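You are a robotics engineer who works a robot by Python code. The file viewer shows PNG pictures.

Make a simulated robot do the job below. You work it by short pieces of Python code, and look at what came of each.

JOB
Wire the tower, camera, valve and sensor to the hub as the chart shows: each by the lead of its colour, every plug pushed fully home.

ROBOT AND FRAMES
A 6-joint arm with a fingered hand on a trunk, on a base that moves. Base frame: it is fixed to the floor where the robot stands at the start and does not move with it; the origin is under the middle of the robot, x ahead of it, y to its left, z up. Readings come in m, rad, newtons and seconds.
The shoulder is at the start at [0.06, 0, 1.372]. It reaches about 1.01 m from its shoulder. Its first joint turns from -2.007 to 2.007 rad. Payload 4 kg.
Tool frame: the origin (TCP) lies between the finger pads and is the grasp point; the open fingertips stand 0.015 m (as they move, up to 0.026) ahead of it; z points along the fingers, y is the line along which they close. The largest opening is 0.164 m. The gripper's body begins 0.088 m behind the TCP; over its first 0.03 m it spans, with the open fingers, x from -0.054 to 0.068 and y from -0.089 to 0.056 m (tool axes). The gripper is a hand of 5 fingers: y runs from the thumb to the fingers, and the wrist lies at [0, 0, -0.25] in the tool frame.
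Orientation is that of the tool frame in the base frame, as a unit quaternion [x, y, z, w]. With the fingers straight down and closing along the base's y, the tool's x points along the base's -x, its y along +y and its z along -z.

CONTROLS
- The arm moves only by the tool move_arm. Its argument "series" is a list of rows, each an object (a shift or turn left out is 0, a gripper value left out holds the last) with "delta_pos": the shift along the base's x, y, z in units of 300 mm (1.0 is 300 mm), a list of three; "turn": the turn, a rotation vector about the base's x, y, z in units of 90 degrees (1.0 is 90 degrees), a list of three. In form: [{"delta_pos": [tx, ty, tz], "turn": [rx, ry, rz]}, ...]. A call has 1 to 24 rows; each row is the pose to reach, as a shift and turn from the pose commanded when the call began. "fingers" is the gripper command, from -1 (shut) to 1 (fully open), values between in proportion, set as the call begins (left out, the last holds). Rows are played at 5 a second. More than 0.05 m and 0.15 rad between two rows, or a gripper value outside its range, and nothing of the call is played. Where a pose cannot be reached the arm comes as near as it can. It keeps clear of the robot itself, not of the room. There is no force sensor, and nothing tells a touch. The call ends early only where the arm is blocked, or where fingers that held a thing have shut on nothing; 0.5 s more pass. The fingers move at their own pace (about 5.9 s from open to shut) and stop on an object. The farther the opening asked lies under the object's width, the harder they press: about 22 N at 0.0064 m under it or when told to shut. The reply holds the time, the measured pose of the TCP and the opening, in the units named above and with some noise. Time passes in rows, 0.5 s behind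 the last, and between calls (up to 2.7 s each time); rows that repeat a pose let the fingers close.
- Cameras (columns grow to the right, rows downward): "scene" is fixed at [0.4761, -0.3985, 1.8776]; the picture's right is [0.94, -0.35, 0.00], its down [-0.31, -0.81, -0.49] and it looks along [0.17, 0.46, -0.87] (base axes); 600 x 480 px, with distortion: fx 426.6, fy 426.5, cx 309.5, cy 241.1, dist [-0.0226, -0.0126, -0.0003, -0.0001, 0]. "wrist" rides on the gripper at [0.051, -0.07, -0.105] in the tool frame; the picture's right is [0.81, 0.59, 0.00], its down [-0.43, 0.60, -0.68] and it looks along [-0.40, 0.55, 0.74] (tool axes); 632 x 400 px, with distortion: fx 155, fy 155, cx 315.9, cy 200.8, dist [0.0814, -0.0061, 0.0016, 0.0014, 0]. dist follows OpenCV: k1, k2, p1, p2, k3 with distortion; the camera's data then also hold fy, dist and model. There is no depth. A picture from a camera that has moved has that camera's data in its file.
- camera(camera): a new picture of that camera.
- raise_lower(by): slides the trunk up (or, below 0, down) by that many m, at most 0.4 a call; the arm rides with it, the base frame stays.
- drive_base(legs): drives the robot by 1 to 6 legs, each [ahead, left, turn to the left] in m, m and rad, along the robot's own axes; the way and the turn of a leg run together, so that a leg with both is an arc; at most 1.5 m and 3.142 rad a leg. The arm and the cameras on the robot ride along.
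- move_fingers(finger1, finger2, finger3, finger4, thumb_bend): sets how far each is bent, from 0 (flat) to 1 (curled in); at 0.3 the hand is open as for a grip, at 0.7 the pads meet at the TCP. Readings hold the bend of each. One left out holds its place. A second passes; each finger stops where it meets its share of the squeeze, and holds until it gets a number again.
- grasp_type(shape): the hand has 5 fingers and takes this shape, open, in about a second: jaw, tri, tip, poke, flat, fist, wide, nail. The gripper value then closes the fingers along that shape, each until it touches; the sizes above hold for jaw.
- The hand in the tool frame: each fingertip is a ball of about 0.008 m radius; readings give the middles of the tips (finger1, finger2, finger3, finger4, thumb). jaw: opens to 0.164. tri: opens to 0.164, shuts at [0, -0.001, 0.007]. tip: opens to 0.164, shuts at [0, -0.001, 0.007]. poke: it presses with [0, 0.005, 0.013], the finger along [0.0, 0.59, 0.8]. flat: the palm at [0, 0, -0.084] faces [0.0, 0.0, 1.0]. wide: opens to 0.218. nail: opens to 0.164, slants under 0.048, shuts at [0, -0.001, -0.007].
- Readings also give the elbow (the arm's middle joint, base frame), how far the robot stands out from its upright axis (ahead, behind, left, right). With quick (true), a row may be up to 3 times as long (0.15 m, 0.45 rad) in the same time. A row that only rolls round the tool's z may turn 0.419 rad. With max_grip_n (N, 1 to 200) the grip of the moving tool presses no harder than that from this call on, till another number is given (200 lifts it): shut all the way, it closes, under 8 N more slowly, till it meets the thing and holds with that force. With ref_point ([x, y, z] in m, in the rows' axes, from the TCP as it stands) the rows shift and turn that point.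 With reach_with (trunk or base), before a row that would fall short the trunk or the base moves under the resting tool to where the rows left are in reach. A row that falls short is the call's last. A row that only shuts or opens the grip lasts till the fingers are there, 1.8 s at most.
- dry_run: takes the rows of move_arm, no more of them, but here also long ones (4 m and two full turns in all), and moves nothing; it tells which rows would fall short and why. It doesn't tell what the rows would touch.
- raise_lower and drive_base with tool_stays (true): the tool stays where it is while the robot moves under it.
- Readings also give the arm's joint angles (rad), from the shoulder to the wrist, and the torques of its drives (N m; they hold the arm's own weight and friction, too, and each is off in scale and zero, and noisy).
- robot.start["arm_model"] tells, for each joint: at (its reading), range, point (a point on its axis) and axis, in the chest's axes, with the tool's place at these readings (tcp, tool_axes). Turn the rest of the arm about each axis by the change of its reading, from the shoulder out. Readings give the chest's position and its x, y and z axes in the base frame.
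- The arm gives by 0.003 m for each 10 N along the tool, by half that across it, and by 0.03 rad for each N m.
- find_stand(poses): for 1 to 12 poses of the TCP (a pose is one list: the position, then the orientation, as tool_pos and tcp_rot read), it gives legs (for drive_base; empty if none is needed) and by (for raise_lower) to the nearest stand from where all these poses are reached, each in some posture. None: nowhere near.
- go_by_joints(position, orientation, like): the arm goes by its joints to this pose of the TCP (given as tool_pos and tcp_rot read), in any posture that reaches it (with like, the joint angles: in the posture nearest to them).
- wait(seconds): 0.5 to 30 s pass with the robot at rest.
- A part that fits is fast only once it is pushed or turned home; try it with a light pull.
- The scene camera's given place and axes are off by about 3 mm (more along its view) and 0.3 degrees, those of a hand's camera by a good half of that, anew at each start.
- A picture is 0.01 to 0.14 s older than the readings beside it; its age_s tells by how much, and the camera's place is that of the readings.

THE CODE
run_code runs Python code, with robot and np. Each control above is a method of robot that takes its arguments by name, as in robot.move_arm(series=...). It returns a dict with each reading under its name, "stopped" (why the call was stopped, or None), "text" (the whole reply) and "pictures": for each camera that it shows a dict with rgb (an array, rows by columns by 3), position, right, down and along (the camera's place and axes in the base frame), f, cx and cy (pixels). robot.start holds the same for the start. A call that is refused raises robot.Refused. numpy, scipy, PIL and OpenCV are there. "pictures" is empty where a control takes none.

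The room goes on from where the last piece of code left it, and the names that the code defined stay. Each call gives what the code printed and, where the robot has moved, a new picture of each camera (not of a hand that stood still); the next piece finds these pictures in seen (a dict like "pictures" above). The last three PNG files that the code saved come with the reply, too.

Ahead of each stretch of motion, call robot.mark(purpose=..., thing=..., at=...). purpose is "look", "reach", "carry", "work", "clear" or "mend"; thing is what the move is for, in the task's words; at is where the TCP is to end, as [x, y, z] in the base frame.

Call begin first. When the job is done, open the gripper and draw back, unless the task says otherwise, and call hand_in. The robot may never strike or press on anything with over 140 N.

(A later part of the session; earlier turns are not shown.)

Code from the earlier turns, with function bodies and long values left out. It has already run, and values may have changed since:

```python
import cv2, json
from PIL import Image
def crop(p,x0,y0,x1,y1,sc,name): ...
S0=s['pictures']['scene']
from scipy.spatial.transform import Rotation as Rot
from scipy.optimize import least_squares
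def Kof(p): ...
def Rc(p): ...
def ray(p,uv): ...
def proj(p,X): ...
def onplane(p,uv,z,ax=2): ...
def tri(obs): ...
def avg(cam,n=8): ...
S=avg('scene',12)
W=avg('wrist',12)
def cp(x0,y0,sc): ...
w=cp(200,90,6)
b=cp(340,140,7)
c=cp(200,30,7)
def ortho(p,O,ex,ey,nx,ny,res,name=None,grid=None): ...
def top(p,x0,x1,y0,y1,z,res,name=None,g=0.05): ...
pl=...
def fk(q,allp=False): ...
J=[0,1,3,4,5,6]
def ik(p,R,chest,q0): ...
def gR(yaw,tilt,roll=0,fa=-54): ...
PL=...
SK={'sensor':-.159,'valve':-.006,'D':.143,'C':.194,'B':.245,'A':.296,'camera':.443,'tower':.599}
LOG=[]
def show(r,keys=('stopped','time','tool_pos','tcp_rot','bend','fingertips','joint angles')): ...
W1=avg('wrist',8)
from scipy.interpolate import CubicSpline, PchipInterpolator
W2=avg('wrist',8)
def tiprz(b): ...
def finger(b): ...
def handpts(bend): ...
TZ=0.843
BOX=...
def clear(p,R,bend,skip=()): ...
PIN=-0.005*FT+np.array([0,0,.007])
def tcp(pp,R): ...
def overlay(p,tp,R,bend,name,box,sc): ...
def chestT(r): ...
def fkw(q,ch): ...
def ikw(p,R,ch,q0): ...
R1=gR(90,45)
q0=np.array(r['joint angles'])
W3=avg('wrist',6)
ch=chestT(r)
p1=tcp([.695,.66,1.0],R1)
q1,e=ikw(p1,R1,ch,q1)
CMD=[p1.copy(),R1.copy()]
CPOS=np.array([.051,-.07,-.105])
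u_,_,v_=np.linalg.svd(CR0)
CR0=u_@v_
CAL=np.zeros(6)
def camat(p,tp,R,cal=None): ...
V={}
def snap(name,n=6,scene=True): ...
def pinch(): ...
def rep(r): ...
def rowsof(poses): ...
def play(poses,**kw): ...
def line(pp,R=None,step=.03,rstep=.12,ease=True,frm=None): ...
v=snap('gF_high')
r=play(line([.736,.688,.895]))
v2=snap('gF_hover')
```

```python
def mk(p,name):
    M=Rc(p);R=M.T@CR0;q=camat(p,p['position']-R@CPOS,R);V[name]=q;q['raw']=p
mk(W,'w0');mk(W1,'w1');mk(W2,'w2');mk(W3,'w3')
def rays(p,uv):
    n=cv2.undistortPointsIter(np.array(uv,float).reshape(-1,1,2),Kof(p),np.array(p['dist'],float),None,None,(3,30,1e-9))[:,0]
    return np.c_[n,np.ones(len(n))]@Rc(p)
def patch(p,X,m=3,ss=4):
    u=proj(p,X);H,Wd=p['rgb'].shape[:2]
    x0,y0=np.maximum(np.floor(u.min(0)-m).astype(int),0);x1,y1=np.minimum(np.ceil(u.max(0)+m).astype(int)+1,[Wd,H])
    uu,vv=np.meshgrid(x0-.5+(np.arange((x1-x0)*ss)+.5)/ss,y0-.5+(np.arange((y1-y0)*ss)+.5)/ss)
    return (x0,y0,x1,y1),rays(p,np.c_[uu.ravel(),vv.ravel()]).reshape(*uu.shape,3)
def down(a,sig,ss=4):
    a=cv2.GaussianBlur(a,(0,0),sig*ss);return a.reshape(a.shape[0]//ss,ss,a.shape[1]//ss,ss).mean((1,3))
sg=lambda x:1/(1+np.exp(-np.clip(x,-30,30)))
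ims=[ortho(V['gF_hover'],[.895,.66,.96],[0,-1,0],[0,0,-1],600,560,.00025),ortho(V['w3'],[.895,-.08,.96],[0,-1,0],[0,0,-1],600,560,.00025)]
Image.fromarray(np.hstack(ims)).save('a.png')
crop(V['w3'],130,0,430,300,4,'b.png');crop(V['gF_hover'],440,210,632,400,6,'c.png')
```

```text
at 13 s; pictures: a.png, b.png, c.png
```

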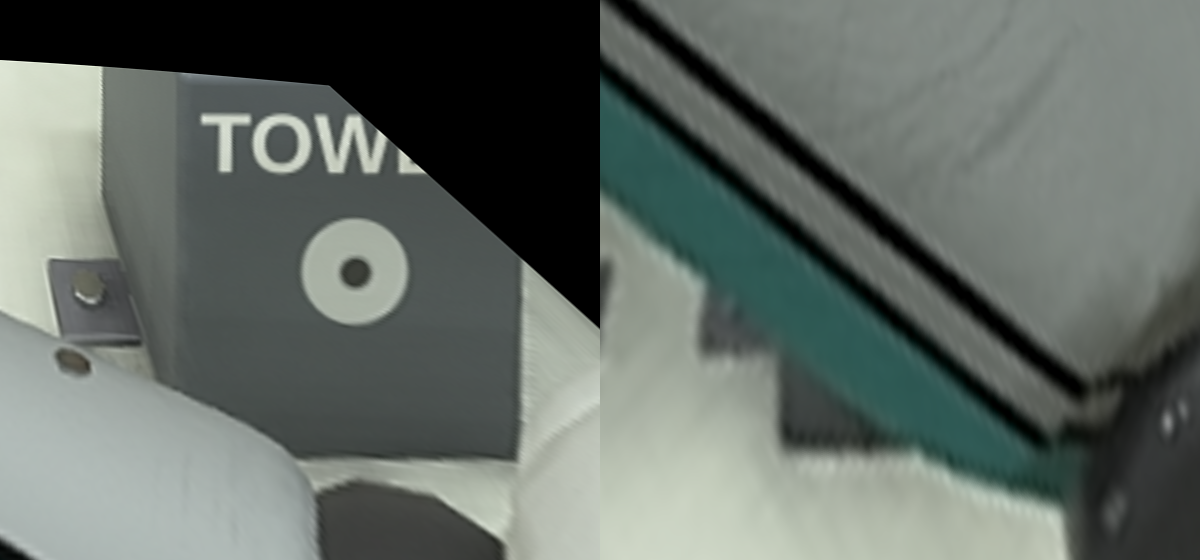

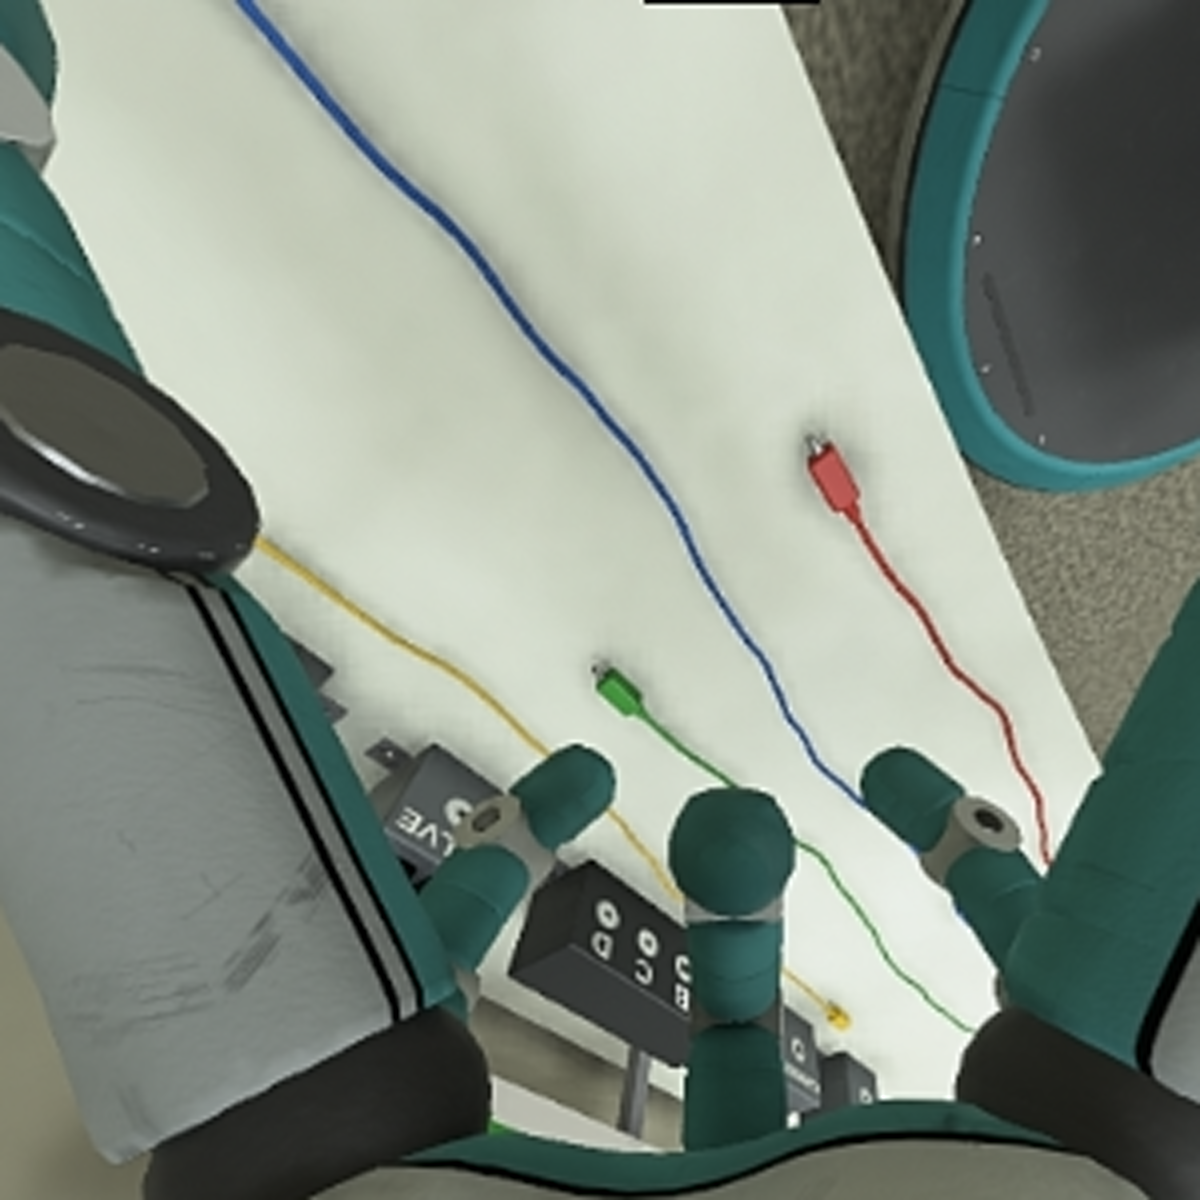

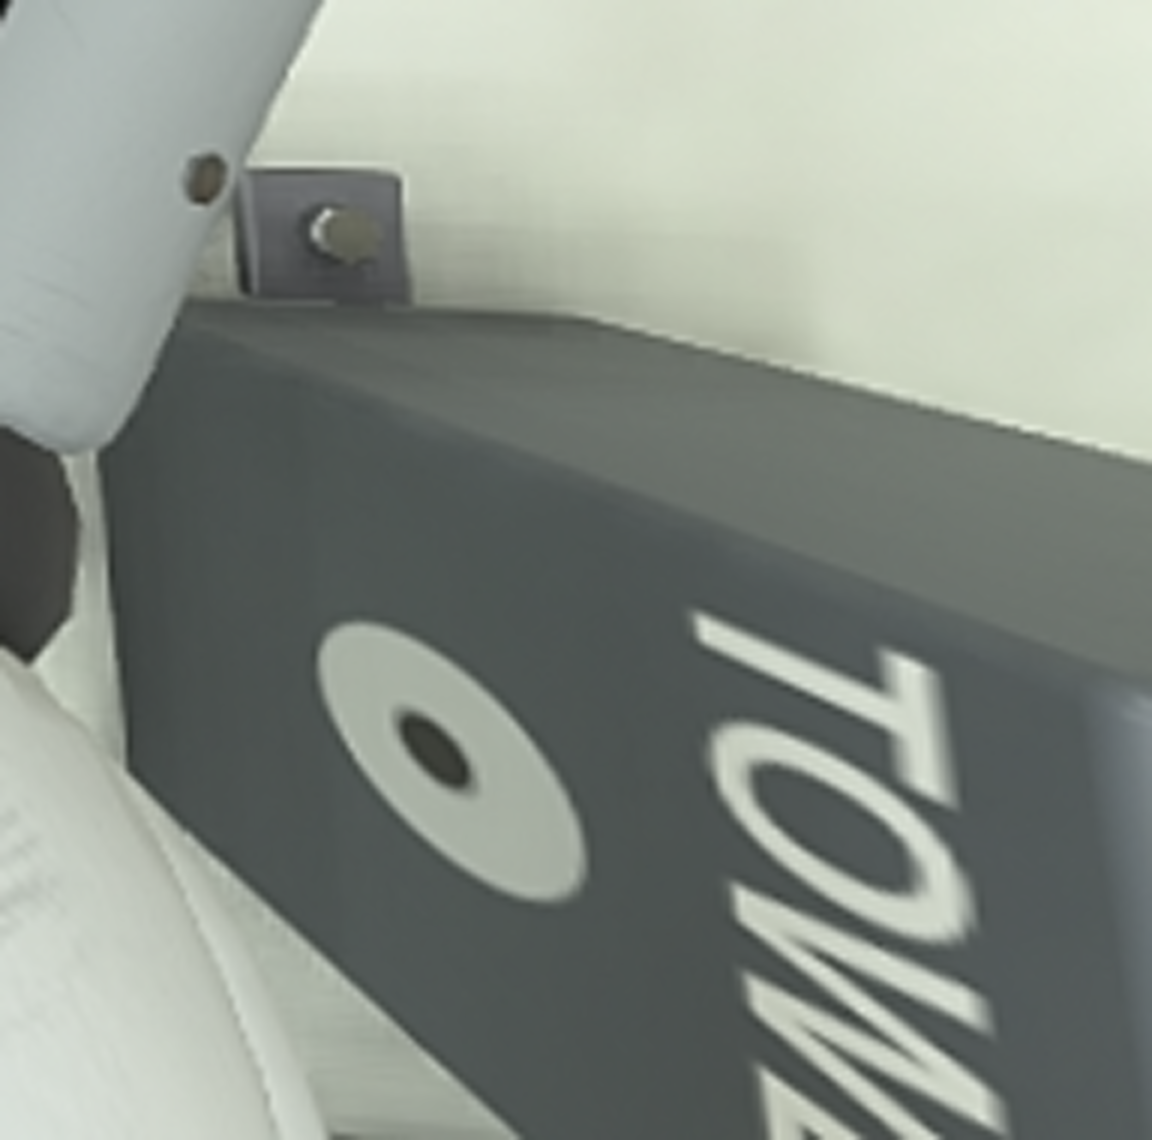

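```python
def ringfit(p,uv,xf=.89,ro=.0128,ri=.0036,free=False,mask=None):
    C=onplane(p,uv,xf,0);an=np.linspace(0,6.28,16)
    (x0,y0,x1,y1),d_=patch(p,C+.017*np.c_[0*an,np.cos(an),np.sin(an)],2)
    X=p['position']+d_*((xf-p['position'][0])/d_[...,0])[...,None]
    g=p['rgb'][y0:y1,x0:x1].astype(float).mean(2)
    x=np.array([C[1],C[2],ro,ri,.5])
    for it in range(2):
        m=down(np.hypot(X[...,1]-x[0],X[...,2]-x[1]),.1)<.0185
        if mask is not None: m&=mask[y0:y1,x0:x1]
        def f(x):
            rr=np.hypot(X[...,1]-x[0],X[...,2]-x[1]);a=down(sg((x[2]-rr)/2e-4)*sg((rr-x[3])/2e-4),abs(x[4])+.05)[m]
            A=np.c_[a,np.ones_like(a)];return np.r_[A@np.linalg.lstsq(A,g[m],rcond=None)[0]-g[m],(x[2]-ro)*2e4,(x[3]-ri)*2e4]
        o=least_squares(f,x,x_scale=[1e-3]*4+[.3],diff_step=None);x=o.x
    return proj(p,[xf,x[0],x[1]])[0],x,np.sqrt(np.mean(o.fun**2))
w2=cp(150,50,4);w3=cp(130,0,4);h=cp(440,210,6)
V['S']=S
RI={'S':{'sensor':b(672,1184),'valve':b(473,822),'D':b(300,511),'C':b(244,411),'B':b(192,317),'A':b(141,228),'camera':c(984,753),'tower':c(857,520)},
'w0':{'valve':w(379,790),'D':w(519,884),'C':w(561,912),'B':w(601,939),'tower':w(813,1085)},
'w1':{'D':w(519,884),'C':w(561,912),'B':w(601,939),'tower':w(813,1085)},
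'w2':{'sensor':w2(244,376),'valve':w2(424,523),'D':w2(547,622),'C':w2(580,651)},
'w3':{'D':w3(607,913),'C':w3(648,943),'camera':w3(798,1048)},'gF_hover':{'tower':h(437,749)}}
RO=[]
for vn,dd in RI.items():
    for k,uv in dd.items():
        u,x,e=ringfit(V[vn],uv);print(vn,k,u-uv,x,round(e,1));RO.append((vn,k,u))
# plug silhouette fit
def chroma(im,col):
    r_,g_,b_=[im[...,i].astype(float) for i in range(3)]
    return {'r':r_-(g_+b_)/2,'g':g_-(r_+b_)/2,'b':b_-(r_+g_)/2,'y':(r_+g_)/2-b_}[col]
DIM=np.array([.030,.016,.016])
def plugsd(o,d_,C,Rp,dim,rb=.002):
    ol=Rp.T@(o-C);dl=d_@Rp;dl=dl/np.linalg.norm(dl,axis=-1,keepdims=True)
    t0=-(dl@ol);lo=t0-.03;hi=t0+.03;hh=np.array(dim)/2-rb
    def sd(t):
        q=np.abs(ol+dl*t[...,None])-hh;return np.linalg.norm(np.maximum(q,0),axis=-1)-rb
    for i in range(16):
        m=(lo+hi)/2;g=sd(m+1e-6)>sd(m-1e-6);hi=np.where(g,m,hi);lo=np.where(g,lo,m)
    body=sd((lo+hi)/2)
    t=-(ol[1]*dl[...,1]+ol[2]*dl[...,2])/(dl[...,1]**2+dl[...,2]**2);Q=ol+dl*t[...,None]
    return body,Q[...,0],np.hypot(Q[...,1],Q[...,2])
def Rz(yaw,pitch=0,roll=0): return Rot.from_euler('ZYX',[yaw,-pitch,roll],degrees=True).as_matrix()
def plugfit(p,col,C,yaw,dimfree=False,dbg=None,mask=None):
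    C=np.array(C,float);cs=np.array([[i,j,k] for i in(-.026,.018) for j in(-.011,.011) for k in(-.01,.01)])
    (x0,y0,x1,y1),d_=patch(p,C+cs@Rz(yaw).T,2)
    im=p['rgb'][y0:y1,x0:x1].astype(float);ch_={'r':2,'g':2,'b':0,'y':2}[col]
    g=im[...,ch_];m=np.ones(g.shape,bool) if mask is None else mask[y0:y1,x0:x1].copy()
    bg=np.percentile(g[m],60);cr=chroma(im,col);fg=np.median(g[m&(cr>.75*cr[m].max())]);al=np.clip((bg-g)/(bg-fg),0,1);al=np.clip((al-.12)/.76,0,1)
    def model(x):
        dim=DIM+np.r_[x[4:7]] if dimfree else DIM
        bd,ax,rd=plugsd(p['position'],d_,np.r_[x[:2],C[2]],Rz(x[2]),dim)
        bt=np.where(ax<0,rd-np.interp(-ax,[.015,.028],[.004,.0022]),1)
        pin=down(((ax>0)&(ax<.034)&(rd<.0045)&(bd>0))*1.,.5)
        return np.clip((down(sg(-np.minimum(bd,bt)/2e-4),abs(x[3])+.05)-.12)/.76,0,1),pin
    x=np.r_[C[:2],yaw,.5,0,0,0] if dimfree else np.r_[C[:2],yaw,.5]
    for it in range(2):
        mm=m&(model(x)[1]<.1)
        o=least_squares(lambda x:np.r_[(model(x)[0]-al)[mm],x[4:]*20],x,x_scale=[1e-3,1e-3,2,.3]+[1e-3]*(len(x)-4),diff_step=None,jac='3-point',max_nfev=15);x=o.x
    if dbg is not None: dbg.append(cv2.resize((np.hstack([al*mm,model(x)[0]])*255).astype(np.uint8),(300,150),interpolation=0))
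    return proj(p,np.r_[x[:2],C[2]])[0],x,np.sqrt(np.mean(o.fun**2))
PI={'S':dict(pl),'w0':{'gN':w(537,675),'rN':w(730,518),'bF':w(907,879),'gF':w(984,1050),'yF':w(776,991)},
'w1':{'gN':w(537,675),'rN':w(730,518),'bF':w(907,879),'gF':w(984,1050),'yF':w(776,991),'bN':(229,117),'yN':(226,177)},
'w2':{'yN':w2(199,213),'rN':w2(737,226),'gN':w2(559,416),'yF':w2(748,735)},'w3':{'rN':w3(834,480),'gN':w3(619,692),'yF':w3(838,1017)},
'gF_high':{'gF':(335,184),'rF':(237.5,199.5)}}
PO=[];dbg=[]
for vn,dd in PI.items():
    for k,uv in dd.items():
        u,x,e=plugfit(V[vn],k[0],onplane(V[vn],uv,.865),PL[k][2],dimfree=vn in('w3','gF_high'),dbg=dbg);print(vn,k,u-uv,x,round(e,3));PO.append((vn,k,u))
while len(dbg)%5: dbg.append(dbg[0]*0)
Image.fromarray(np.vstack([np.hstack(dbg[i:i+5]) for i in range(0,len(dbg),5)])).save('a.png')
```

```text
S sensor [ 0.1735 -0.238 ] [-0.1626  0.9055  0.0126  0.0038  0.4619] 4.6
S valve [-0.0844 -0.2964] [-0.0113  0.904   0.0126  0.0037  0.4555] 4.7
S D [ 0.1046 -0.0919] [0.1351 0.9029 0.0124 0.0034 0.5464] 11.9
S C [0.1818 0.0179] [0.1863 0.9022 0.0126 0.0035 0.6126] 8.0
S B [ 0.0681 -0.1353] [0.237  0.9018 0.0133 0.0044 0.4992] 9.6
S A [ 0.1    -0.3885] [0.2877 0.9011 0.0125 0.0034 0.5647] 7.7
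S camera [ 0.1152 -0.4173] [0.4348 0.8996 0.0129 0.0039 0.339 ] 8.3
S tower [-0.023   0.2361] [0.5883 0.8979 0.0127 0.0035 0.5816] 4.1
w0 valve [0.1135 0.3082] [-0.0114  0.8952  0.0123  0.0044  0.    ] 7.0
w0 D [0.2631 0.2368] [0.1354 0.8947 0.0122 0.0037 0.1311] 8.8
w0 C [0.1507 0.2038] [0.1857 0.8945 0.0122 0.0032 0.1623] 14.2
w0 B [0.1093 0.2151] [ 0.2377  0.8945  0.0126  0.0046 -0.    ] 12.0
w0 tower [-0.1906 -0.025 ] [0.5865 0.8933 0.0124 0.0033 0.2452] 4.6
w1 D [0.1076 0.2707] [0.1374 0.8936 0.0125 0.0033 0.109 ] 7.6
w1 C [-0.0451  0.3077] [0.1875 0.894  0.0124 0.0034 0.2221] 8.4
w1 B [-0.1743  0.1527] [0.2388 0.8933 0.0126 0.0048 0.    ] 11.7
w1 tower [-0.3629 -0.0748] [0.589  0.8915 0.0127 0.0036 0.    ] 5.2
w2 sensor [0.2953 0.383 ] [-0.1644  0.8937  0.0123  0.0042 -0.    ] 7.1
w2 valve [0.2887 0.2344] [-0.012   0.893   0.0124  0.0041 -0.    ] 5.8
w2 D [-0.2082  0.2102] [0.1357 0.8914 0.0124 0.0031 0.    ] 8.4
w2 C [0.0966 0.0856] [0.1869 0.8913 0.0127 0.0037 0.2138] 7.5
w3 D [0.1499 0.3201] [0.1355 0.8947 0.0123 0.0036 0.1751] 7.7
w3 C [-0.0663 -0.1113] [0.1867 0.8947 0.0124 0.0038 0.159 ] 6.6
w3 camera [0.0094 0.2898] [0.4362 0.8936 0.0131 0.005  0.0001] 11.0
gF_hover tower [-0.1887  0.2069] [0.5746 0.8968 0.0128 0.0039 0.    ] 5.3
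S rF [0.2822 0.8945] [ 0.5614  0.6561 90.7469  0.4506] 0.09
S gF [0.4986 0.8299] [ 0.7336  0.6861 91.3848  0.4322] 0.069
S yF [0.5772 1.0268] [ 0.8499  0.4577 90.951   0.8719] 0.072
S bF [0.3788 1.1976] [ 0.6522  0.3559 90.6792  0.5254] 0.065
S rN [0.2039 0.6618] [  0.5657  -0.0349 -89.5849   0.3785] 0.038
S gN [0.0021 0.2452] [  0.7489  -0.0066 -89.0424   0.5692] 0.052
S yN [0.1327 0.3259] [  0.8425  -0.2346 -90.3283   0.9817] 0.036
S bN [-0.1963  0.4102] [  0.6615  -0.3359 -89.4413   0.5696] 0.036
w0 gN [0.0534 0.0396] [  0.7422  -0.0115 -88.3565   0.2782] 0.046
w0 rN [0.2077 0.0524] [  0.561   -0.0384 -89.6171   0.2017] 0.067
w0 bF [ 0.0816 -0.1789] [ 0.6471  0.3516 90.1543  0.165 ] 0.043
w0 gF [-0.1603 -0.0018] [ 0.7283  0.6746 90.0084  0.3089] 0.147
w0 yF [-0.0148  0.1059] [ 0.8429  0.4473 88.7617  0.5017] 0.31
w1 gN [-0.1161  0.1368] [  0.7413  -0.0103 -88.4257   0.2983] 0.13
w1 rN [-0.0846  0.0795] [  0.56    -0.0377 -89.6367   0.2402] 0.041
w1 bF [-0.2406 -0.2244] [ 0.6462  0.351  90.1906  0.2926] 0.031
w1 gF [-0.3951 -0.063 ] [ 0.7267  0.6729 90.0166  0.3016] 0.127
w1 yF [-0.2574  0.0555] [ 0.8415  0.4466 88.6063  0.4   ] 0.413
w1 bN [ 0.0596 -0.3333] [  0.6545  -0.3353 -88.9977   0.41  ] 0.074
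w1 yN [-1.0316 -1.4443] [  0.8333  -0.2359 -88.9394   0.6479] 0.177
w2 yN [0.2868 0.3691] [  0.8351  -0.2353 -89.966    0.9081] 0.202
w2 rN [-0.1174 -0.1474] [  0.5615  -0.0374 -89.7512   0.3292] 0.058
w2 gN [-0.023  -0.1092] [  0.7426  -0.0105 -88.3456   0.3364] 0.058
w2 yF [-0.3609 -0.0656] [ 0.8419  0.4455 89.3409  0.5766] 0.281
w3 rN [-0.3549 -0.5892] [  0.5614  -0.0375 -89.7872   0.324   -0.0008   0.0007  -0.0008] 0.08
w3 gN [ 0.204 -0.165] [  0.7427  -0.0096 -88.5662   0.4101   0.0008  -0.0005   0.0006] 0.091
w3 yF [-0.4173 -0.3416] [ 0.8424  0.4456 88.6156  0.6214  0.0059 -0.0011  0.0004] 0.258
gF_high gF [-0.2536  0.9769] [ 0.7291  0.6857 91.1377  0.596   0.0005 -0.0011  0.0088] 0.115
gF_high rF [0.6906 0.6158] [ 0.5575  0.6584 90.3102  1.2478  0.0019 -0.0044  0.0099] 0.301
at 13 s; pictures: a.png
```

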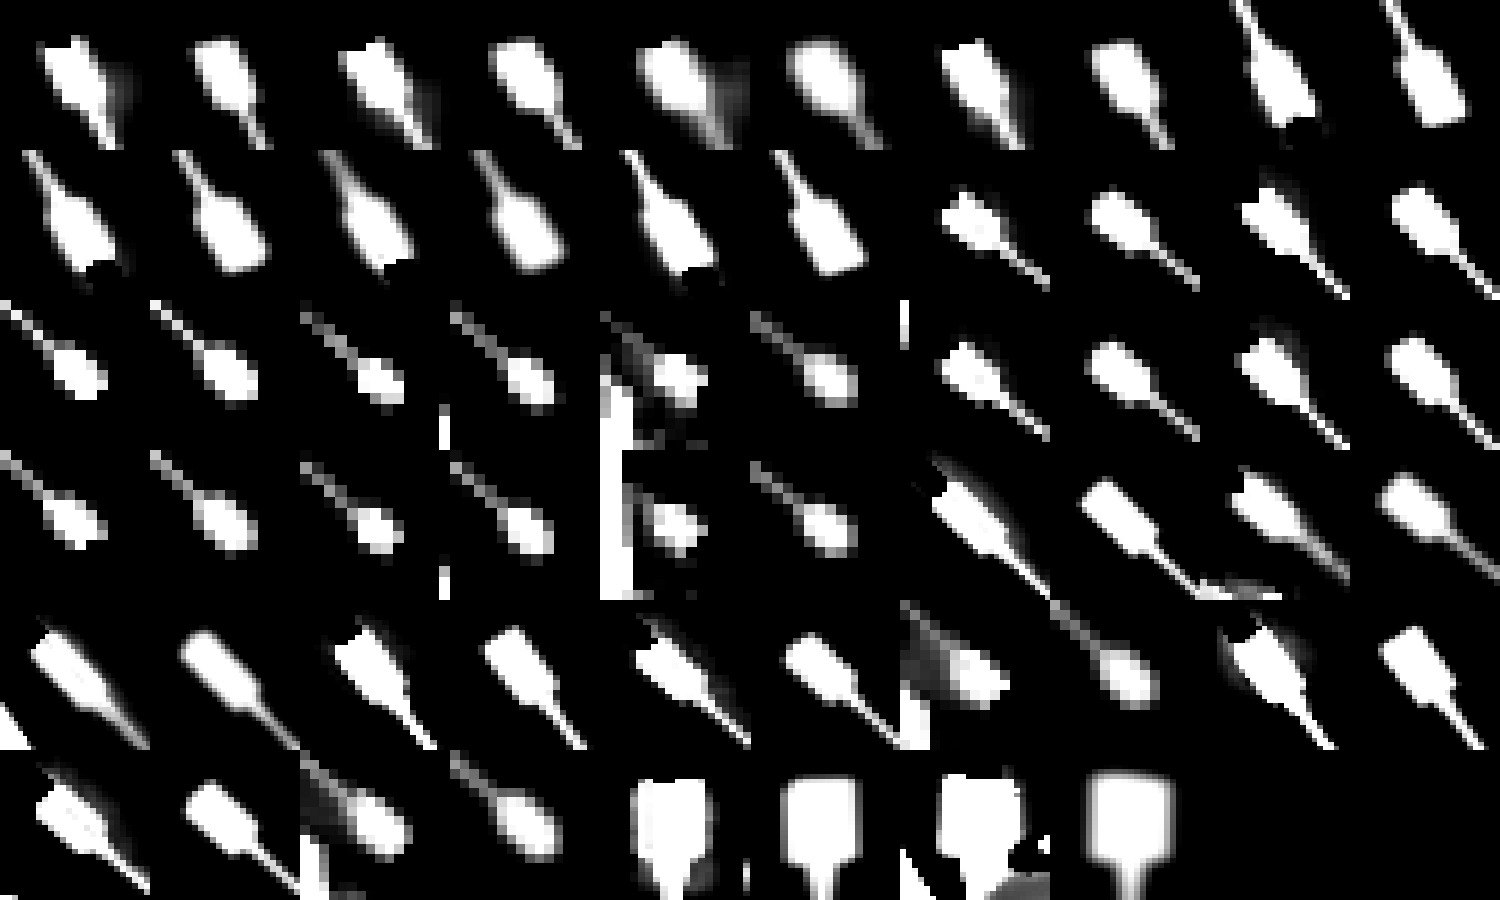

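```python
PO=[o for o in PO if not(o[0]=='gF_high' or (o[0]!='S' and o[1]=='yF') or o[:2]==('w1','yN'))]
gh=cp(220,160,8);gv=cp(255,140,10)
# points on plugs: (view, plug, offset in plug frame, uv)
PP=[('gF_high','gF','tip',gh(919,87)),('gF_high','rF','tip',gh(141,208)),('gF_hover','gF','tip',gv(543,338)),
('gF_high','gF','ft',gh(924,127)),('gF_high','gF','bt',gh(926,263)),('gF_hover','gF','ft',gv(545,419)),('gF_high','rF','ft',gh(128,250)),('gF_high','rF','bt',gh(127,387))]
def edgepts(p,a,b_,n=8,wd=4):
    from scipy.ndimage import map_coordinates as mc
    a=np.array(a,float);b_=np.array(b_,float);t=(b_-a)/np.linalg.norm(b_-a);nn=np.array([-t[1],t[0]]);g=p['rgb'].astype(float).mean(2);o=[]
    ss=np.arange(-wd,wd+.01,.25)
    for f_ in np.linspace(0,1,n):
        q=a+(b_-a)*f_;pr=np.mean([mc(g,(q+t*k+ss[:,None]*nn).T[::-1],order=1) for k in(-2,-1,0,1,2)],0)
        gr=np.abs(np.gradient(pr));i=np.convolve(gr,np.ones(5),'same').argmax();sl=slice(max(i-6,0),i+7)
        o.append(q+nn*(gr[sl]**2@ss[sl])/(gr[sl]**2).sum())
    return np.array(o)
EO=[('gF_high','y1',edgepts(V['gF_high'],(225,116),(425,115))),('gF_high','y1',edgepts(V['gF_high'],(556,108),(582,107),3)),('gF_hover','y1',edgepts(V['gF_hover'],(175,84),(440,85))),('gF_hover','y1',edgepts(V['gF_hover'],(555,76),(625,70),4)),
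('gF_high','x0',edgepts(V['gF_high'],(210,128),(211,160),4)),('gF_hover','x0',edgepts(V['gF_hover'],(93,170),(86,300))),('gF_high','x1',edgepts(V['gF_high'],(597,125),(603,250))),
('S','x0',edgepts(S,(199,114),(250,268))),('S','x0',edgepts(S,(297,395),(319,458),4)),('S','y1',edgepts(S,(208,94),(318,66))),('S','y0',edgepts(S,(345,464),(555,373))),('S','x1',edgepts(S,(490,235),(562,346))),('S','x1',edgepts(S,(371,64),(390,91),3)),
('w1','x0',edgepts(V['w1'],(262,60),(345,179))),('w1','y0',edgepts(V['w1'],(236,54),(202,99),5)),('w2','x0',edgepts(V['w2'],(321,8),(345,66),5)),('w2','x0',edgepts(V['w2'],(370,120),(397,178),5)),('w3','x0',edgepts(V['w3'],(328,9),(352,63),5)),('w3','x0',edgepts(V['w3'],(378,128),(402,183),5))]
SKN=list(SK);PLN=list(PL)
def pertS(p,x):
    q=dict(p);q['position']=S0['position']+x[:3];q['right'],q['down'],q['along']=Rot.from_rotvec(x[3:]).as_matrix()@Rc(S0);return q
def BA(verbose=True):
    global CAL,SCAL,M_
    vs=sorted({o[0] for o in RO+PO+PP+EO}-{'S'})
    names=['wc']*6+['sc']*6+['xf','zs','zp','tip','x0','x1','y0','y1','tyaw']+SKN+[k+a for k in PLN for a in 'xy']
    x0=np.r_[np.zeros(12),.89,.897,.862,.028,.5,1.15,-.39,.8,0,[SK[k] for k in SKN],np.ravel([PL[k][:2] for k in PLN]),np.zeros(6*len(vs))];n0=len(names)
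    def f(x,lab=False):
        m=dict(zip(names,x));C={'S':pertS(S,x[6:12])};res=[];L=[]
        for i,vn in enumerate(vs):
            e=x[n0+6*i:n0+6*i+6];C[vn]=camat(V[vn],V[vn]['tp']+e[:3],Rot.from_rotvec(e[3:]).as_matrix()@V[vn]['R'],x[:6]);res.append(np.r_[e[:3]/(.0009 if vn[0]=='w' else .0005),e[3:]/.002]);L.append(('pose',vn))
        res.append(np.r_[x[:3]/.002,x[3:6]/.004,x[6:9]/.005,x[9:12]/.005,m['tyaw']/.001]);L.append('prior')
        for vn,k,u in RO: res.append((proj(C[vn],[m['xf']-m['tyaw']*(m[k]-.2),m[k],m['zs']])[0]-u)/.2);L.append((vn,k))
        for vn,k,u in PO: res.append((proj(C[vn],[m[k+'x'],m[k+'y'],m['zp']])[0]-u)/.25);L.append((vn,k))
        for vn,k,t,u in PP:
            off={'tip':[m['tip'],0,0],'ft':[.015,0,.007],'bt':[-.015,0,.007]}[t]
            res.append((proj(C[vn],np.array([m[k+'x'],m[k+'y'],m['zp']])+Rz(PL[k][2]+1)@off)[0]-u)/.3);L.append((vn,k,t))
        for vn,k,us in EO:
            p=C[vn];d_=rays(p,us);X=p['position']+d_*((m['zp']-.009-p['position'][2])/d_[:,2])[:,None];Y=X.copy()
            if k[0]=='x': Y[:,0]=m[k]-m['tyaw']*(X[:,1]-.2);tt=[0,1e-3,0]
            else: Y[:,1]=m[k]+m['tyaw']*(X[:,0]-.8);tt=[1e-3,0,0]
            a=proj(p,Y);t=proj(p,Y+tt)-a;t/=np.linalg.norm(t,axis=1)[:,None];res.append(((a-us)[:,0]*t[:,1]-(a-us)[:,1]*t[:,0])/.6);L.append((vn,k))
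        return (res,L) if lab else np.concatenate(res)
    o=least_squares(f,x0,x_scale=1e-3,loss='soft_l1',f_scale=2);sd=np.sqrt(np.diag(np.linalg.inv(o.jac.T@o.jac)))
    print(', '.join('%s %.4f(%.1f)'%(n,a,1e3*s_) for n,a,s_ in zip(names,o.x,sd)));print('cost',o.cost,len(o.fun))
    if verbose:
        for r_,l in zip(*f(o.x,True)):
            if np.abs(r_).max()>1.5: print(l,np.round(r_,1))
    CAL=o.x[:6];SCAL=o.x[6:12];M_=dict(zip(names,o.x))
BA()
v2=camat(V['gF_hover'],V['gF_hover']['tp'],V['gF_hover']['R'])
print(proj(v2,np.array(r['fingertips'])@v2['R'].T+v2['tp']),gv(200,555),gv(990,560),gv(580,740))
```

```text
wc 0.0030(0.9), wc 0.0026(1.1), wc -0.0004(1.8), wc 0.0040(1.4), wc 0.0025(1.4), wc 0.0015(1.5), sc 0.0008(2.6), sc 0.0041(2.0), sc -0.0042(2.5), sc 0.0014(1.8), sc 0.0026(2.2), sc -0.0055(1.5), xf 0.8838(0.7), zs 0.9054(1.9), zp 0.8675(1.9), tip 0.0251(0.3), x0 0.5038(0.6), x1 1.1438(1.4), y0 -0.3907(1.1), y1 0.8081(1.3), tyaw 0.0003(0.9), sensor -0.1609(1.0), valve -0.0112(1.0), D 0.1335(1.0), C 0.1836(1.0), B 0.2339(1.1), A 0.2836(1.2), camera 0.4279(1.3), tower 0.5775(1.2), rFx 0.5598(0.7), rFy 0.6550(1.2), gFx 0.7312(0.7), gFy 0.6827(1.2), yFx 0.8454(1.1), yFy 0.4540(1.5), bFx 0.6489(0.9), bFy 0.3553(1.3), rNx 0.5618(0.7), rNy -0.0336(1.0), gNx 0.7437(0.8), gNy -0.0061(1.0), yNx 0.8357(1.0), yNy -0.2324(1.1), bNx 0.6560(1.0), bNy -0.3322(1.1)
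cost 21.843120641921438 274
prior [ 1.5  1.3 -0.2  1.   0.6  0.4  0.2  0.8 -0.8  0.3  0.5 -1.1  0.3]
('w1', 'x0') [-2.6  0.6 -1.9  0.1  0.3  0.3  0.  -0.5]
[[503.2333  -0.9464]
 [352.5991 194.9044]
 [310.9974 213.251 ]
 [275.5896 193.2473]
 [101.4662 -11.6978]] (274.55, 195.05) (353.55, 195.55) (312.55, 213.55)
at 13 s; pictures: none, as the robot has not moved
```

```python
def upd():
    global TZ,XF,ZS,ZP
    ZP=M_['zp'];TZ=ZP-.008;XF=M_['xf'];ZS=M_['zs']
    for k in SKN: SK[k]=M_[k]
    for k in PLN: PL[k]=(M_[k+'x'],M_[k+'y'],PL[k][2])
    T=TZ+.085;cy=SK['camera'];ty=SK['tower']
    BOX.update({'hub':([XF,SK['D']-.033,.8],[XF+.08,SK['A']+.033,T]),'camhead':([XF+.017,cy-.022,TZ+.14],[XF+.072,cy+.022,TZ+.19]),'lens':([XF-.007,cy-.015,TZ+.148],[XF+.03,cy+.015,TZ+.183]),
    'lamp':([XF+.014,ty-.023,TZ+.11],[XF+.06,ty+.023,TZ+.26]),'vtop':([XF+.017,SK['valve']-.035,.9],[XF+.07,SK['valve']+.035,TZ+.127]),'stop':([XF+.033,SK['sensor']-.036,.9],[XF+.06,SK['sensor']+.036,TZ+.157]),
    'chart':([1.04,0,.8],[1.07,.43,1.29]),'table':([.504,-.39,.7],[1.144,.81,TZ])})
    for k in('sensor','valve','camera','tower'): BOX[k]=([XF,SK[k]-.041,.8],[XF+.08,SK[k]+.041,T])
upd()
robot.mark(purpose='reach',thing='green lead: plug for hub socket D',at=tcp([.7312,.680,.87],R1).tolist())
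r=robot.move_fingers(finger2=.615,finger4=.615);rep(r);print(r['fingertips'])
r=play(line([.7312,.680,.8702],gR(90.5,45),step=.015))
v=snap('gF_down',scene=False);print(r['fingertips'])
crop(v,265,150,365,240,10,'a.png')
```

```text
t 13.6 stop None pinch [0.736 0.688 0.895] err mm [ 1.3 -0.7  0. ] deg [-0.1  -0.08  0.17] q [-0.59  1.17  1.27  1.3   0.66  0.45] tq [ -0.05 -27.15  -8.72   0.59   0.57   0.  ] bend [0.0, 0.61, 1.0, 0.61, 0.0] chest z 1.2628
[[0.1115, -0.0355, -0.0111], [0.0162, 0.0222, 0.0059], [0.0121, -0.0164, -0.0478], [-0.0254, -0.0084, 0.0076], [-0.0005, -0.1192, -0.0124]]
t 14.7 stop None pinch [0.7312 0.68   0.8702] err mm [-0.1  0.8  1.2] deg [-0.11  0.08  0.25] q [-0.58  1.21  1.27  1.34  0.66  0.39] tq [ -0.38 -26.2   -7.62   0.45   0.5   -0.03] bend [0.0, 0.61, 1.0, 0.61, 0.0] chest z 1.2628
[[0.1115, -0.0355, -0.0111], [0.0165, 0.0212, 0.0068], [0.0121, -0.0164, -0.0478], [-0.0254, -0.0084, 0.0076], [-0.0005, -0.1192, -0.0124]]
at 15 s; pictures: scene, wrist, a.png
```

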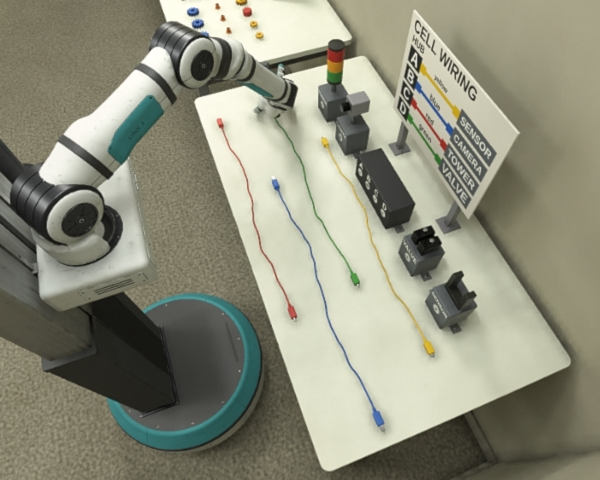

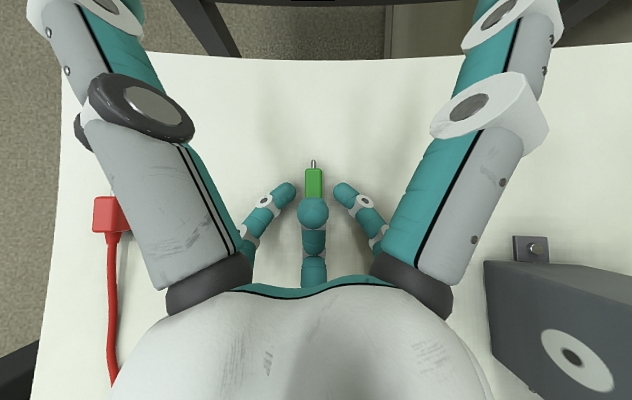

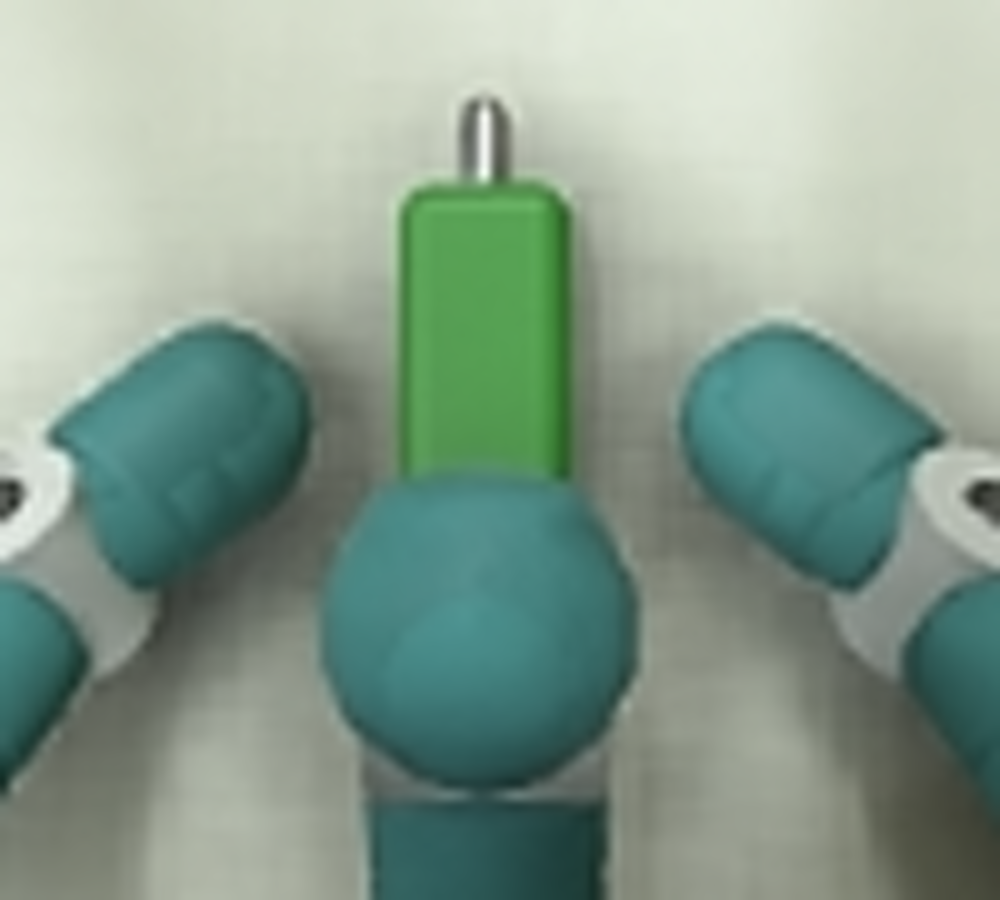

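```python
gd=cp(265,150,10)
u,x,e=ringfit(v,(571,357),xf=XF,ro=.0123,ri=.0036);print(u,x,e);RO.append(('gF_down','tower',u))
PP+=[('gF_down','gF','tip',gd(485,95)),('gF_down','gF','ft',gd(486,183))]
EO+=[('gF_down','y1',edgepts(v,(175,58),(440,59))),('gF_down','x0',edgepts(v,(55,150),(42,330)))]
BA()
r=robot.move_fingers(finger2=.72,finger4=.72);rep(r);print(r['text'])
v=snap('gF_shut',scene=False)
crop(v,265,150,365,240,10,'a.png');crop(v,70,170,160,260,10,'b.png')
```

```text
[572.1831 357.0709] [ 0.578   0.9044  0.0121  0.0037 -0.    ] 8.071101064254293
wc 0.0025(0.8), wc 0.0019(1.1), wc -0.0005(1.8), wc 0.0055(1.4), wc 0.0014(1.4), wc 0.0006(1.5), sc 0.0007(2.6), sc 0.0038(2.0), sc -0.0042(2.5), sc 0.0012(1.8), sc 0.0028(2.2), sc -0.0054(1.6), xf 0.8836(0.7), zs 0.9054(1.9), zp 0.8676(1.9), tip 0.0252(0.3), x0 0.5036(0.6), x1 1.1437(1.3), y0 -0.3907(1.1), y1 0.8081(1.2), tyaw 0.0006(1.0), sensor -0.1609(1.0), valve -0.0112(1.0), D 0.1335(1.0), C 0.1836(1.0), B 0.2339(1.1), A 0.2837(1.2), camera 0.4281(1.2), tower 0.5777(1.1), rFx 0.5595(0.7), rFy 0.6554(1.2), gFx 0.7311(0.7), gFy 0.6832(1.1), yFx 0.8452(1.1), yFy 0.4542(1.5), bFx 0.6487(0.9), bFy 0.3554(1.3), rNx 0.5616(0.6), rNy -0.0337(1.0), gNx 0.7435(0.8), gNy -0.0062(1.0), yNx 0.8355(1.0), yNy -0.2324(1.0), bNx 0.6559(1.0), bNy -0.3323(1.1)
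cost 48.17817487473423 302
('pose', 'gF_down') [-0.1 -0.1  0.5 -1.9 -1.2 -1.6]
('w1', 'x0') [-2.6  0.6 -1.9  0.1  0.3  0.3  0.  -0.5]
('gF_down', 'y1') [ 2.4 -0.4  0.5  0.1  0.   0.4  0.3  0.2]
('gF_down', 'x0') [-4.5 -4.3 -1.7  0.6  1.8  1.8  0.8  0. ]
t 15.9 stop None pinch [0.7312 0.68   0.8702] err mm [-0.4  0.4  0.7] deg [-0.11  0.08  0.25] q [-0.58  1.21  1.27  1.34  0.66  0.39] tq [ -0.43 -26.51  -8.17   0.61   0.48  -0.03] bend [0.0, 0.64, 1.0, 0.67, 0.0] chest z 1.2628
time: 15.9
tool_pos: [0.7308, 0.679, 0.8794]
tcp_rot: [0.877, 0.291, 0.115, -0.364]
gripper_width: 0.1238
shape: fingers
bend: [0.0, 0.64, 1.0, 0.67, 0.0]
fingertips: [[0.1115, -0.0355, -0.0111], [0.0107, 0.0142, 0.0088], [0.0121, -0.0164, -0.0478], [-0.0115, -0.0033, 0.0083], [-0.0005, -0.1192, -0.0124]]
joint angles: [-0.578, 1.206, 0.0, 1.269, 1.339, 0.66, 0.393]
joint torques: [-0.43, -26.51, 0.62, -8.17, 0.61, 0.48, -0.03]
elbow: [0.4978, 0.3435, 1.3523]
trunk travel left (down, up): [-0.79, 0.2]
robot x, y, heading: [0.1465, 0.1601, -0.002]
stands out: [0.664, 0.311, 0.592, 0.308]
chest position: [0.1492, 0.163, 1.2628]
chest axes: [[1.0, -0.0013, -0.0018], [0.0013, 1.0, -0.0023], [0.0018, 0.0023, 1.0]]
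at 16 s; pictures: scene, wrist, a.png, b.png
```

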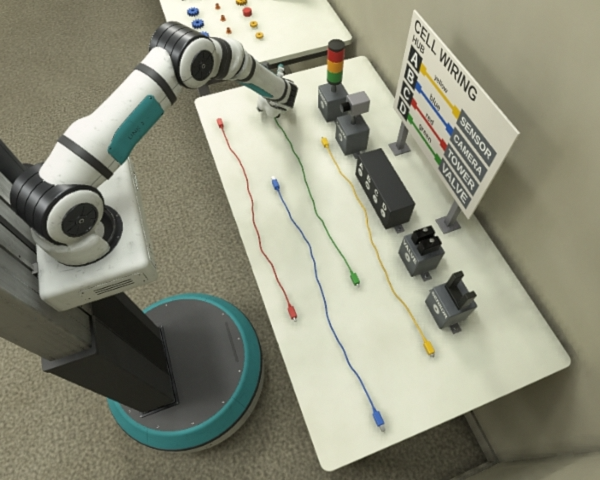

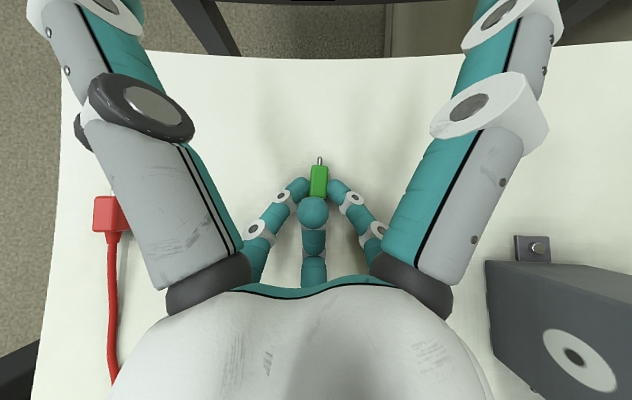

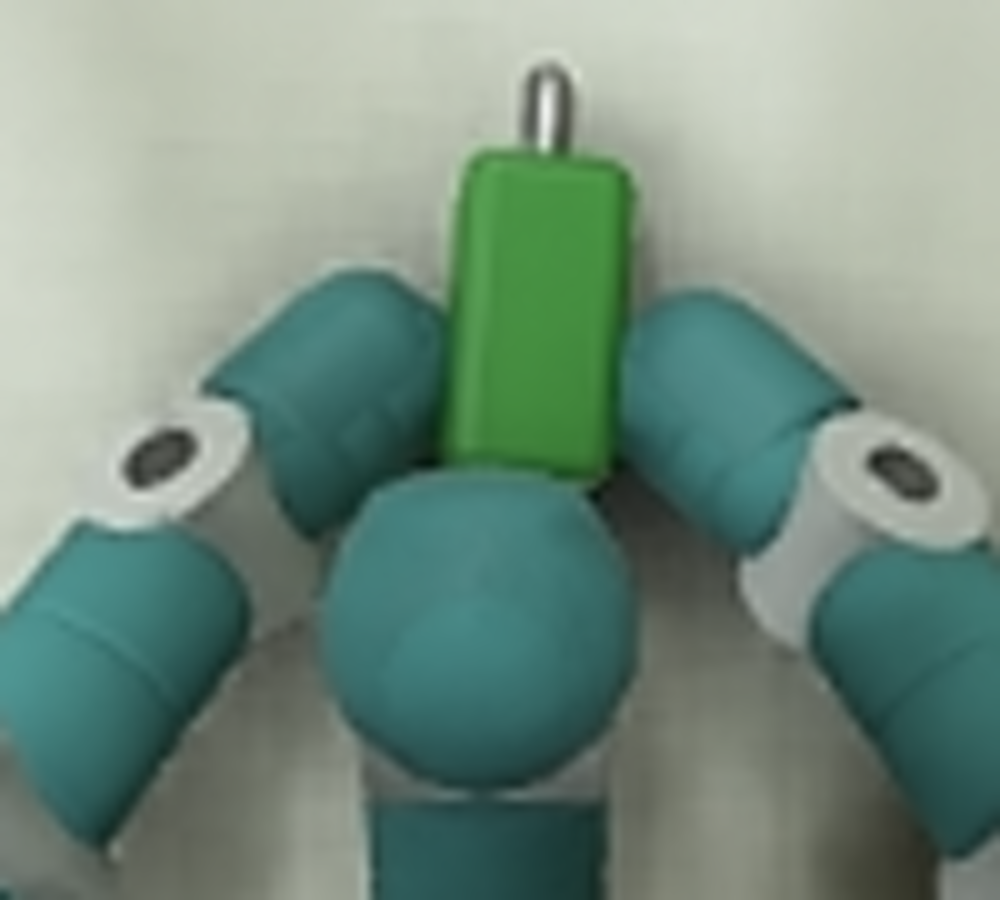

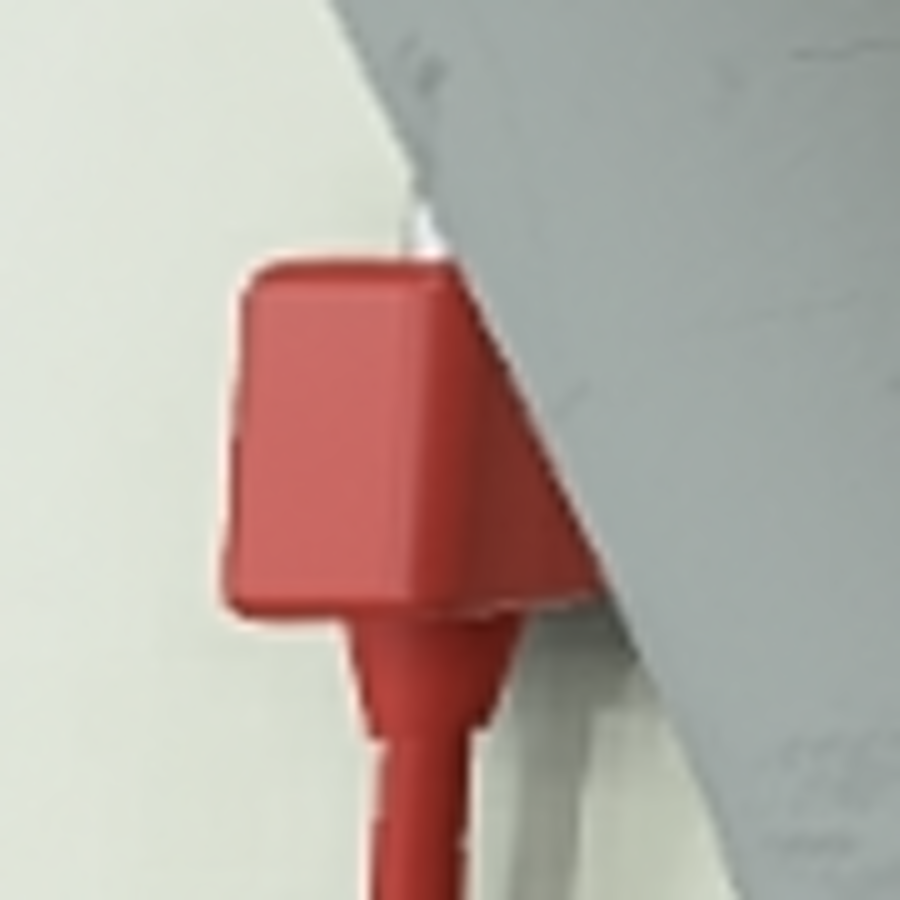

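```python
EO=[o for o in EO if o[:2]!=('gF_down','x0')];BA(False);upd()
def path(wps,R,qlike,ph=(0.05,.9),step=.035,rstep=.13,bend=None,verbose=True):
    """pinch point along a smooth curve, wrist joints evenly from here to there"""
    r=LOG[-1];ch=chestT(r);bend=r['bend'] if bend is None else bend
    qa,_=ikw(CMD[0],CMD[1],ch,r['joint angles']);qb,e=ikw(tcp(wps[-1],R),R,ch,qlike);assert e<1e-4,(qb,e)
    P=np.vstack([pinch(),wps]);sl=np.r_[0,np.cumsum(np.linalg.norm(np.diff(P,axis=0),axis=1)**.7)];cs=PchipInterpolator(sl/sl[-1],P)
    ts=np.linspace(0,1,121);Q=[];PS=[];q=qa.copy()
    for t in ts:
        f_=np.clip((t-ph[0])/(ph[1]-ph[0]),0,1);f_=.6*f_+.4*f_*f_*(3-2*f_);q[4:]=qa[4:]+(qb-qa)[4:]*f_
        def f(x):
            q[[0,1,3]]=x;p,Rr=fkw(q,ch);return p+Rr@PIN-cs(t)
        o=least_squares(f,q[[0,1,3]].copy());f(o.x);assert np.abs(o.fun).max()<1e-3,('reach',t,q);Q.append(q.copy());PS.append(fkw(q,ch))
    Q=np.array(Q);ds=[0]+[max(np.linalg.norm(a[0]-b_[0])/step,Rot.from_matrix(a[1]@b_[1].T).magnitude()/rstep,np.abs(qq).max()/.22) for a,b_,qq in zip(PS[1:],PS[:-1],np.diff(Q,axis=0))]
    ds=np.array(ds)*(1+.9*np.exp(-ts/.06)+.9*np.exp(-(1-ts)/.06));cu=np.cumsum(ds);n=int(np.ceil(cu[-1]));tt=np.interp(np.arange(1,n+1)/n*cu[-1],cu,ts)
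    qs=np.array([np.interp(tt,ts,Q[:,j]) for j in range(7)]).T;out=[fkw(q,ch) for q in qs];out[-1]=(tcp(wps[-1],R),R)
    a_t=gR(0,45).T@[1,0,0]
    cl=[clear(p,Rr,bend,skip=('table',))[0] for p,Rr in out];tb=[[c_ for c_ in clear(p,Rr,bend) if c_[1]=='table'][0] for p,Rr in out]
    if verbose:
        for (p,Rr),q,c_,t_ in zip(out,qs,cl,tb):
            a=Rr@a_t;print(np.round(p+Rr@PIN,3),'yaw %.0f pitch %.0f'%(np.degrees(np.arctan2(a[1],a[0])),np.degrees(np.arcsin(a[2]))),np.round(q[J],2),c_,t_[0])
    print(n,'rows; end',np.round(qb[J],2),'min clear',min(cl),min(tb))
    return out
P=path([[.738,.668,.92],[.775,.45,.95],[.80,.19,.93],[.83,SK['D']+.003,.909]],gR(0,45),[0,1,0,1.6,0,-.35,2.5])
print(robot.dry_run(series=rowsof(P[:24]))['text'])
```

```text
wc 0.0032(0.8), wc 0.0023(1.1), wc -0.0004(1.8), wc 0.0040(1.4), wc 0.0027(1.4), wc 0.0014(1.5), sc 0.0005(2.6), sc 0.0039(2.0), sc -0.0038(2.5), sc 0.0014(1.7), sc 0.0025(2.2), sc -0.0056(1.5), xf 0.8840(0.7), zs 0.9048(1.9), zp 0.8670(1.9), tip 0.0252(0.3), x0 0.5036(0.6), x1 1.1442(1.3), y0 -0.3911(1.1), y1 0.8088(1.2), tyaw 0.0003(0.9), sensor -0.1611(1.0), valve -0.0112(1.0), D 0.1337(1.0), C 0.1838(1.0), B 0.2341(1.1), A 0.2839(1.2), camera 0.4283(1.2), tower 0.5779(1.1), rFx 0.5597(0.7), rFy 0.6554(1.2), gFx 0.7314(0.7), gFy 0.6833(1.1), yFx 0.8455(1.1), yFy 0.4544(1.5), bFx 0.6489(0.9), bFy 0.3555(1.3), rNx 0.5616(0.6), rNy -0.0336(1.0), gNx 0.7437(0.8), gNy -0.0062(1.0), yNx 0.8358(1.0), yNy -0.2327(1.0), bNx 0.6560(1.0), bNy -0.3325(1.1)
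cost 25.655337816506837 294
[0.733 0.678 0.892] yaw 90 pitch 0 [-0.57  1.16  1.3   1.34  0.66  0.39] (0.0909, 'lens', 'body-0.25') 0.0242
[0.737 0.67  0.918] yaw 87 pitch -3 [-0.58  1.08  1.36  1.27  0.6   0.5 ] (0.0914, 'tower', 'f2_5') 0.05
[0.743 0.649 0.929] yaw 82 pitch -7 [-0.58  1.01  1.43  1.16  0.52  0.66] (0.0916, 'tower', 'f2_5') 0.0618
[0.75  0.616 0.937] yaw 76 pitch -11 [-0.57  0.94  1.51  1.07  0.44  0.81] (0.0836, 'lamp', 'f1_11') 0.0695
[0.756 0.582 0.942] yaw 70 pitch -14 [-0.55  0.88  1.58  0.98  0.37  0.94] (0.0549, 'lamp', 'f1_17') 0.0744
[0.761 0.548 0.945] yaw 64 pitch -16 [-0.52  0.84  1.65  0.9   0.3   1.06] (0.0369, 'lamp', 'f1_17') 0.0777
[0.766 0.513 0.948] yaw 58 pitch -17 [-0.5   0.8   1.72  0.81  0.23  1.19] (0.0289, 'lamp', 'f1_17') 0.0799
[0.771 0.478 0.95 ] yaw 51 pitch -18 [-0.47  0.76  1.78  0.72  0.16  1.33] (0.0481, 'lamp', 'f1_17') 0.0811
[0.776 0.443 0.95 ] yaw 45 pitch -17 [-0.45  0.73  1.84  0.62  0.08  1.48] (0.0116, 'lens', 'f1_16') 0.0811
[0.779 0.409 0.949] yaw 38 pitch -16 [-0.41  0.71  1.9   0.52 -0.    1.64] (-0.0071, 'lens', 'f1_17') 0.0802
[0.782 0.374 0.948] yaw 33 pitch -15 [-0.37  0.7   1.96  0.42 -0.08  1.78] (0.0313, 'lens', 'f1_17') 0.0787
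[0.784 0.339 0.946] yaw 27 pitch -13 [-0.32  0.69  2.    0.33 -0.15  1.91] (0.0606, 'lens', 'f5_17') 0.0768
[0.787 0.305 0.944] yaw 22 pitch -10 [-0.27  0.69  2.04  0.25 -0.22  2.05] (0.0502, 'lens', 'f5_17') 0.0745
[0.789 0.271 0.94 ] yaw 17 pitch -8 [-0.21  0.69  2.08  0.16 -0.29  2.17] (0.0576, 'lens', 'f5_17') 0.0718
[0.792 0.237 0.937] yaw 13 pitch -6 [-0.14  0.7   2.1   0.08 -0.35  2.3 ] (0.0701, 'hub', 'f5_17') 0.0687
[0.797 0.204 0.932] yaw 8 pitch -3 [-0.07  0.73  2.11 -0.   -0.42  2.42] (0.0658, 'hub', 'f5_17') 0.0649
[0.805 0.175 0.926] yaw 4 pitch -1 [-0.01  0.76  2.1  -0.08 -0.48  2.54] (0.0598, 'hub', 'f1_17') 0.0585
[0.818 0.152 0.917] yaw 1 pitch -0 [ 0.03  0.8   2.05 -0.09 -0.49  2.55] (0.0501, 'hub', 'f5_17') 0.0494
[0.83  0.137 0.909] yaw -0 pitch 0 [ 0.06  0.84  2.   -0.09 -0.49  2.55] (0.0381, 'vtop', 'f1_17') 0.0411
19 rows; end [ 0.06  0.84  2.   -0.09 -0.49  2.55] min clear (-0.0071, 'lens', 'f1_17') (0.0242, 'table', 'f2_17')
every row is in reach
fingertips at the last pose, as now bent (base frame): [[0.888, 0.067, 0.992], [0.832, 0.119, 0.908], [0.81, 0.137, 0.965], [0.833, 0.148, 0.911], [0.887, 0.207, 0.995]]
at 16 s; pictures: scene, wrist
```

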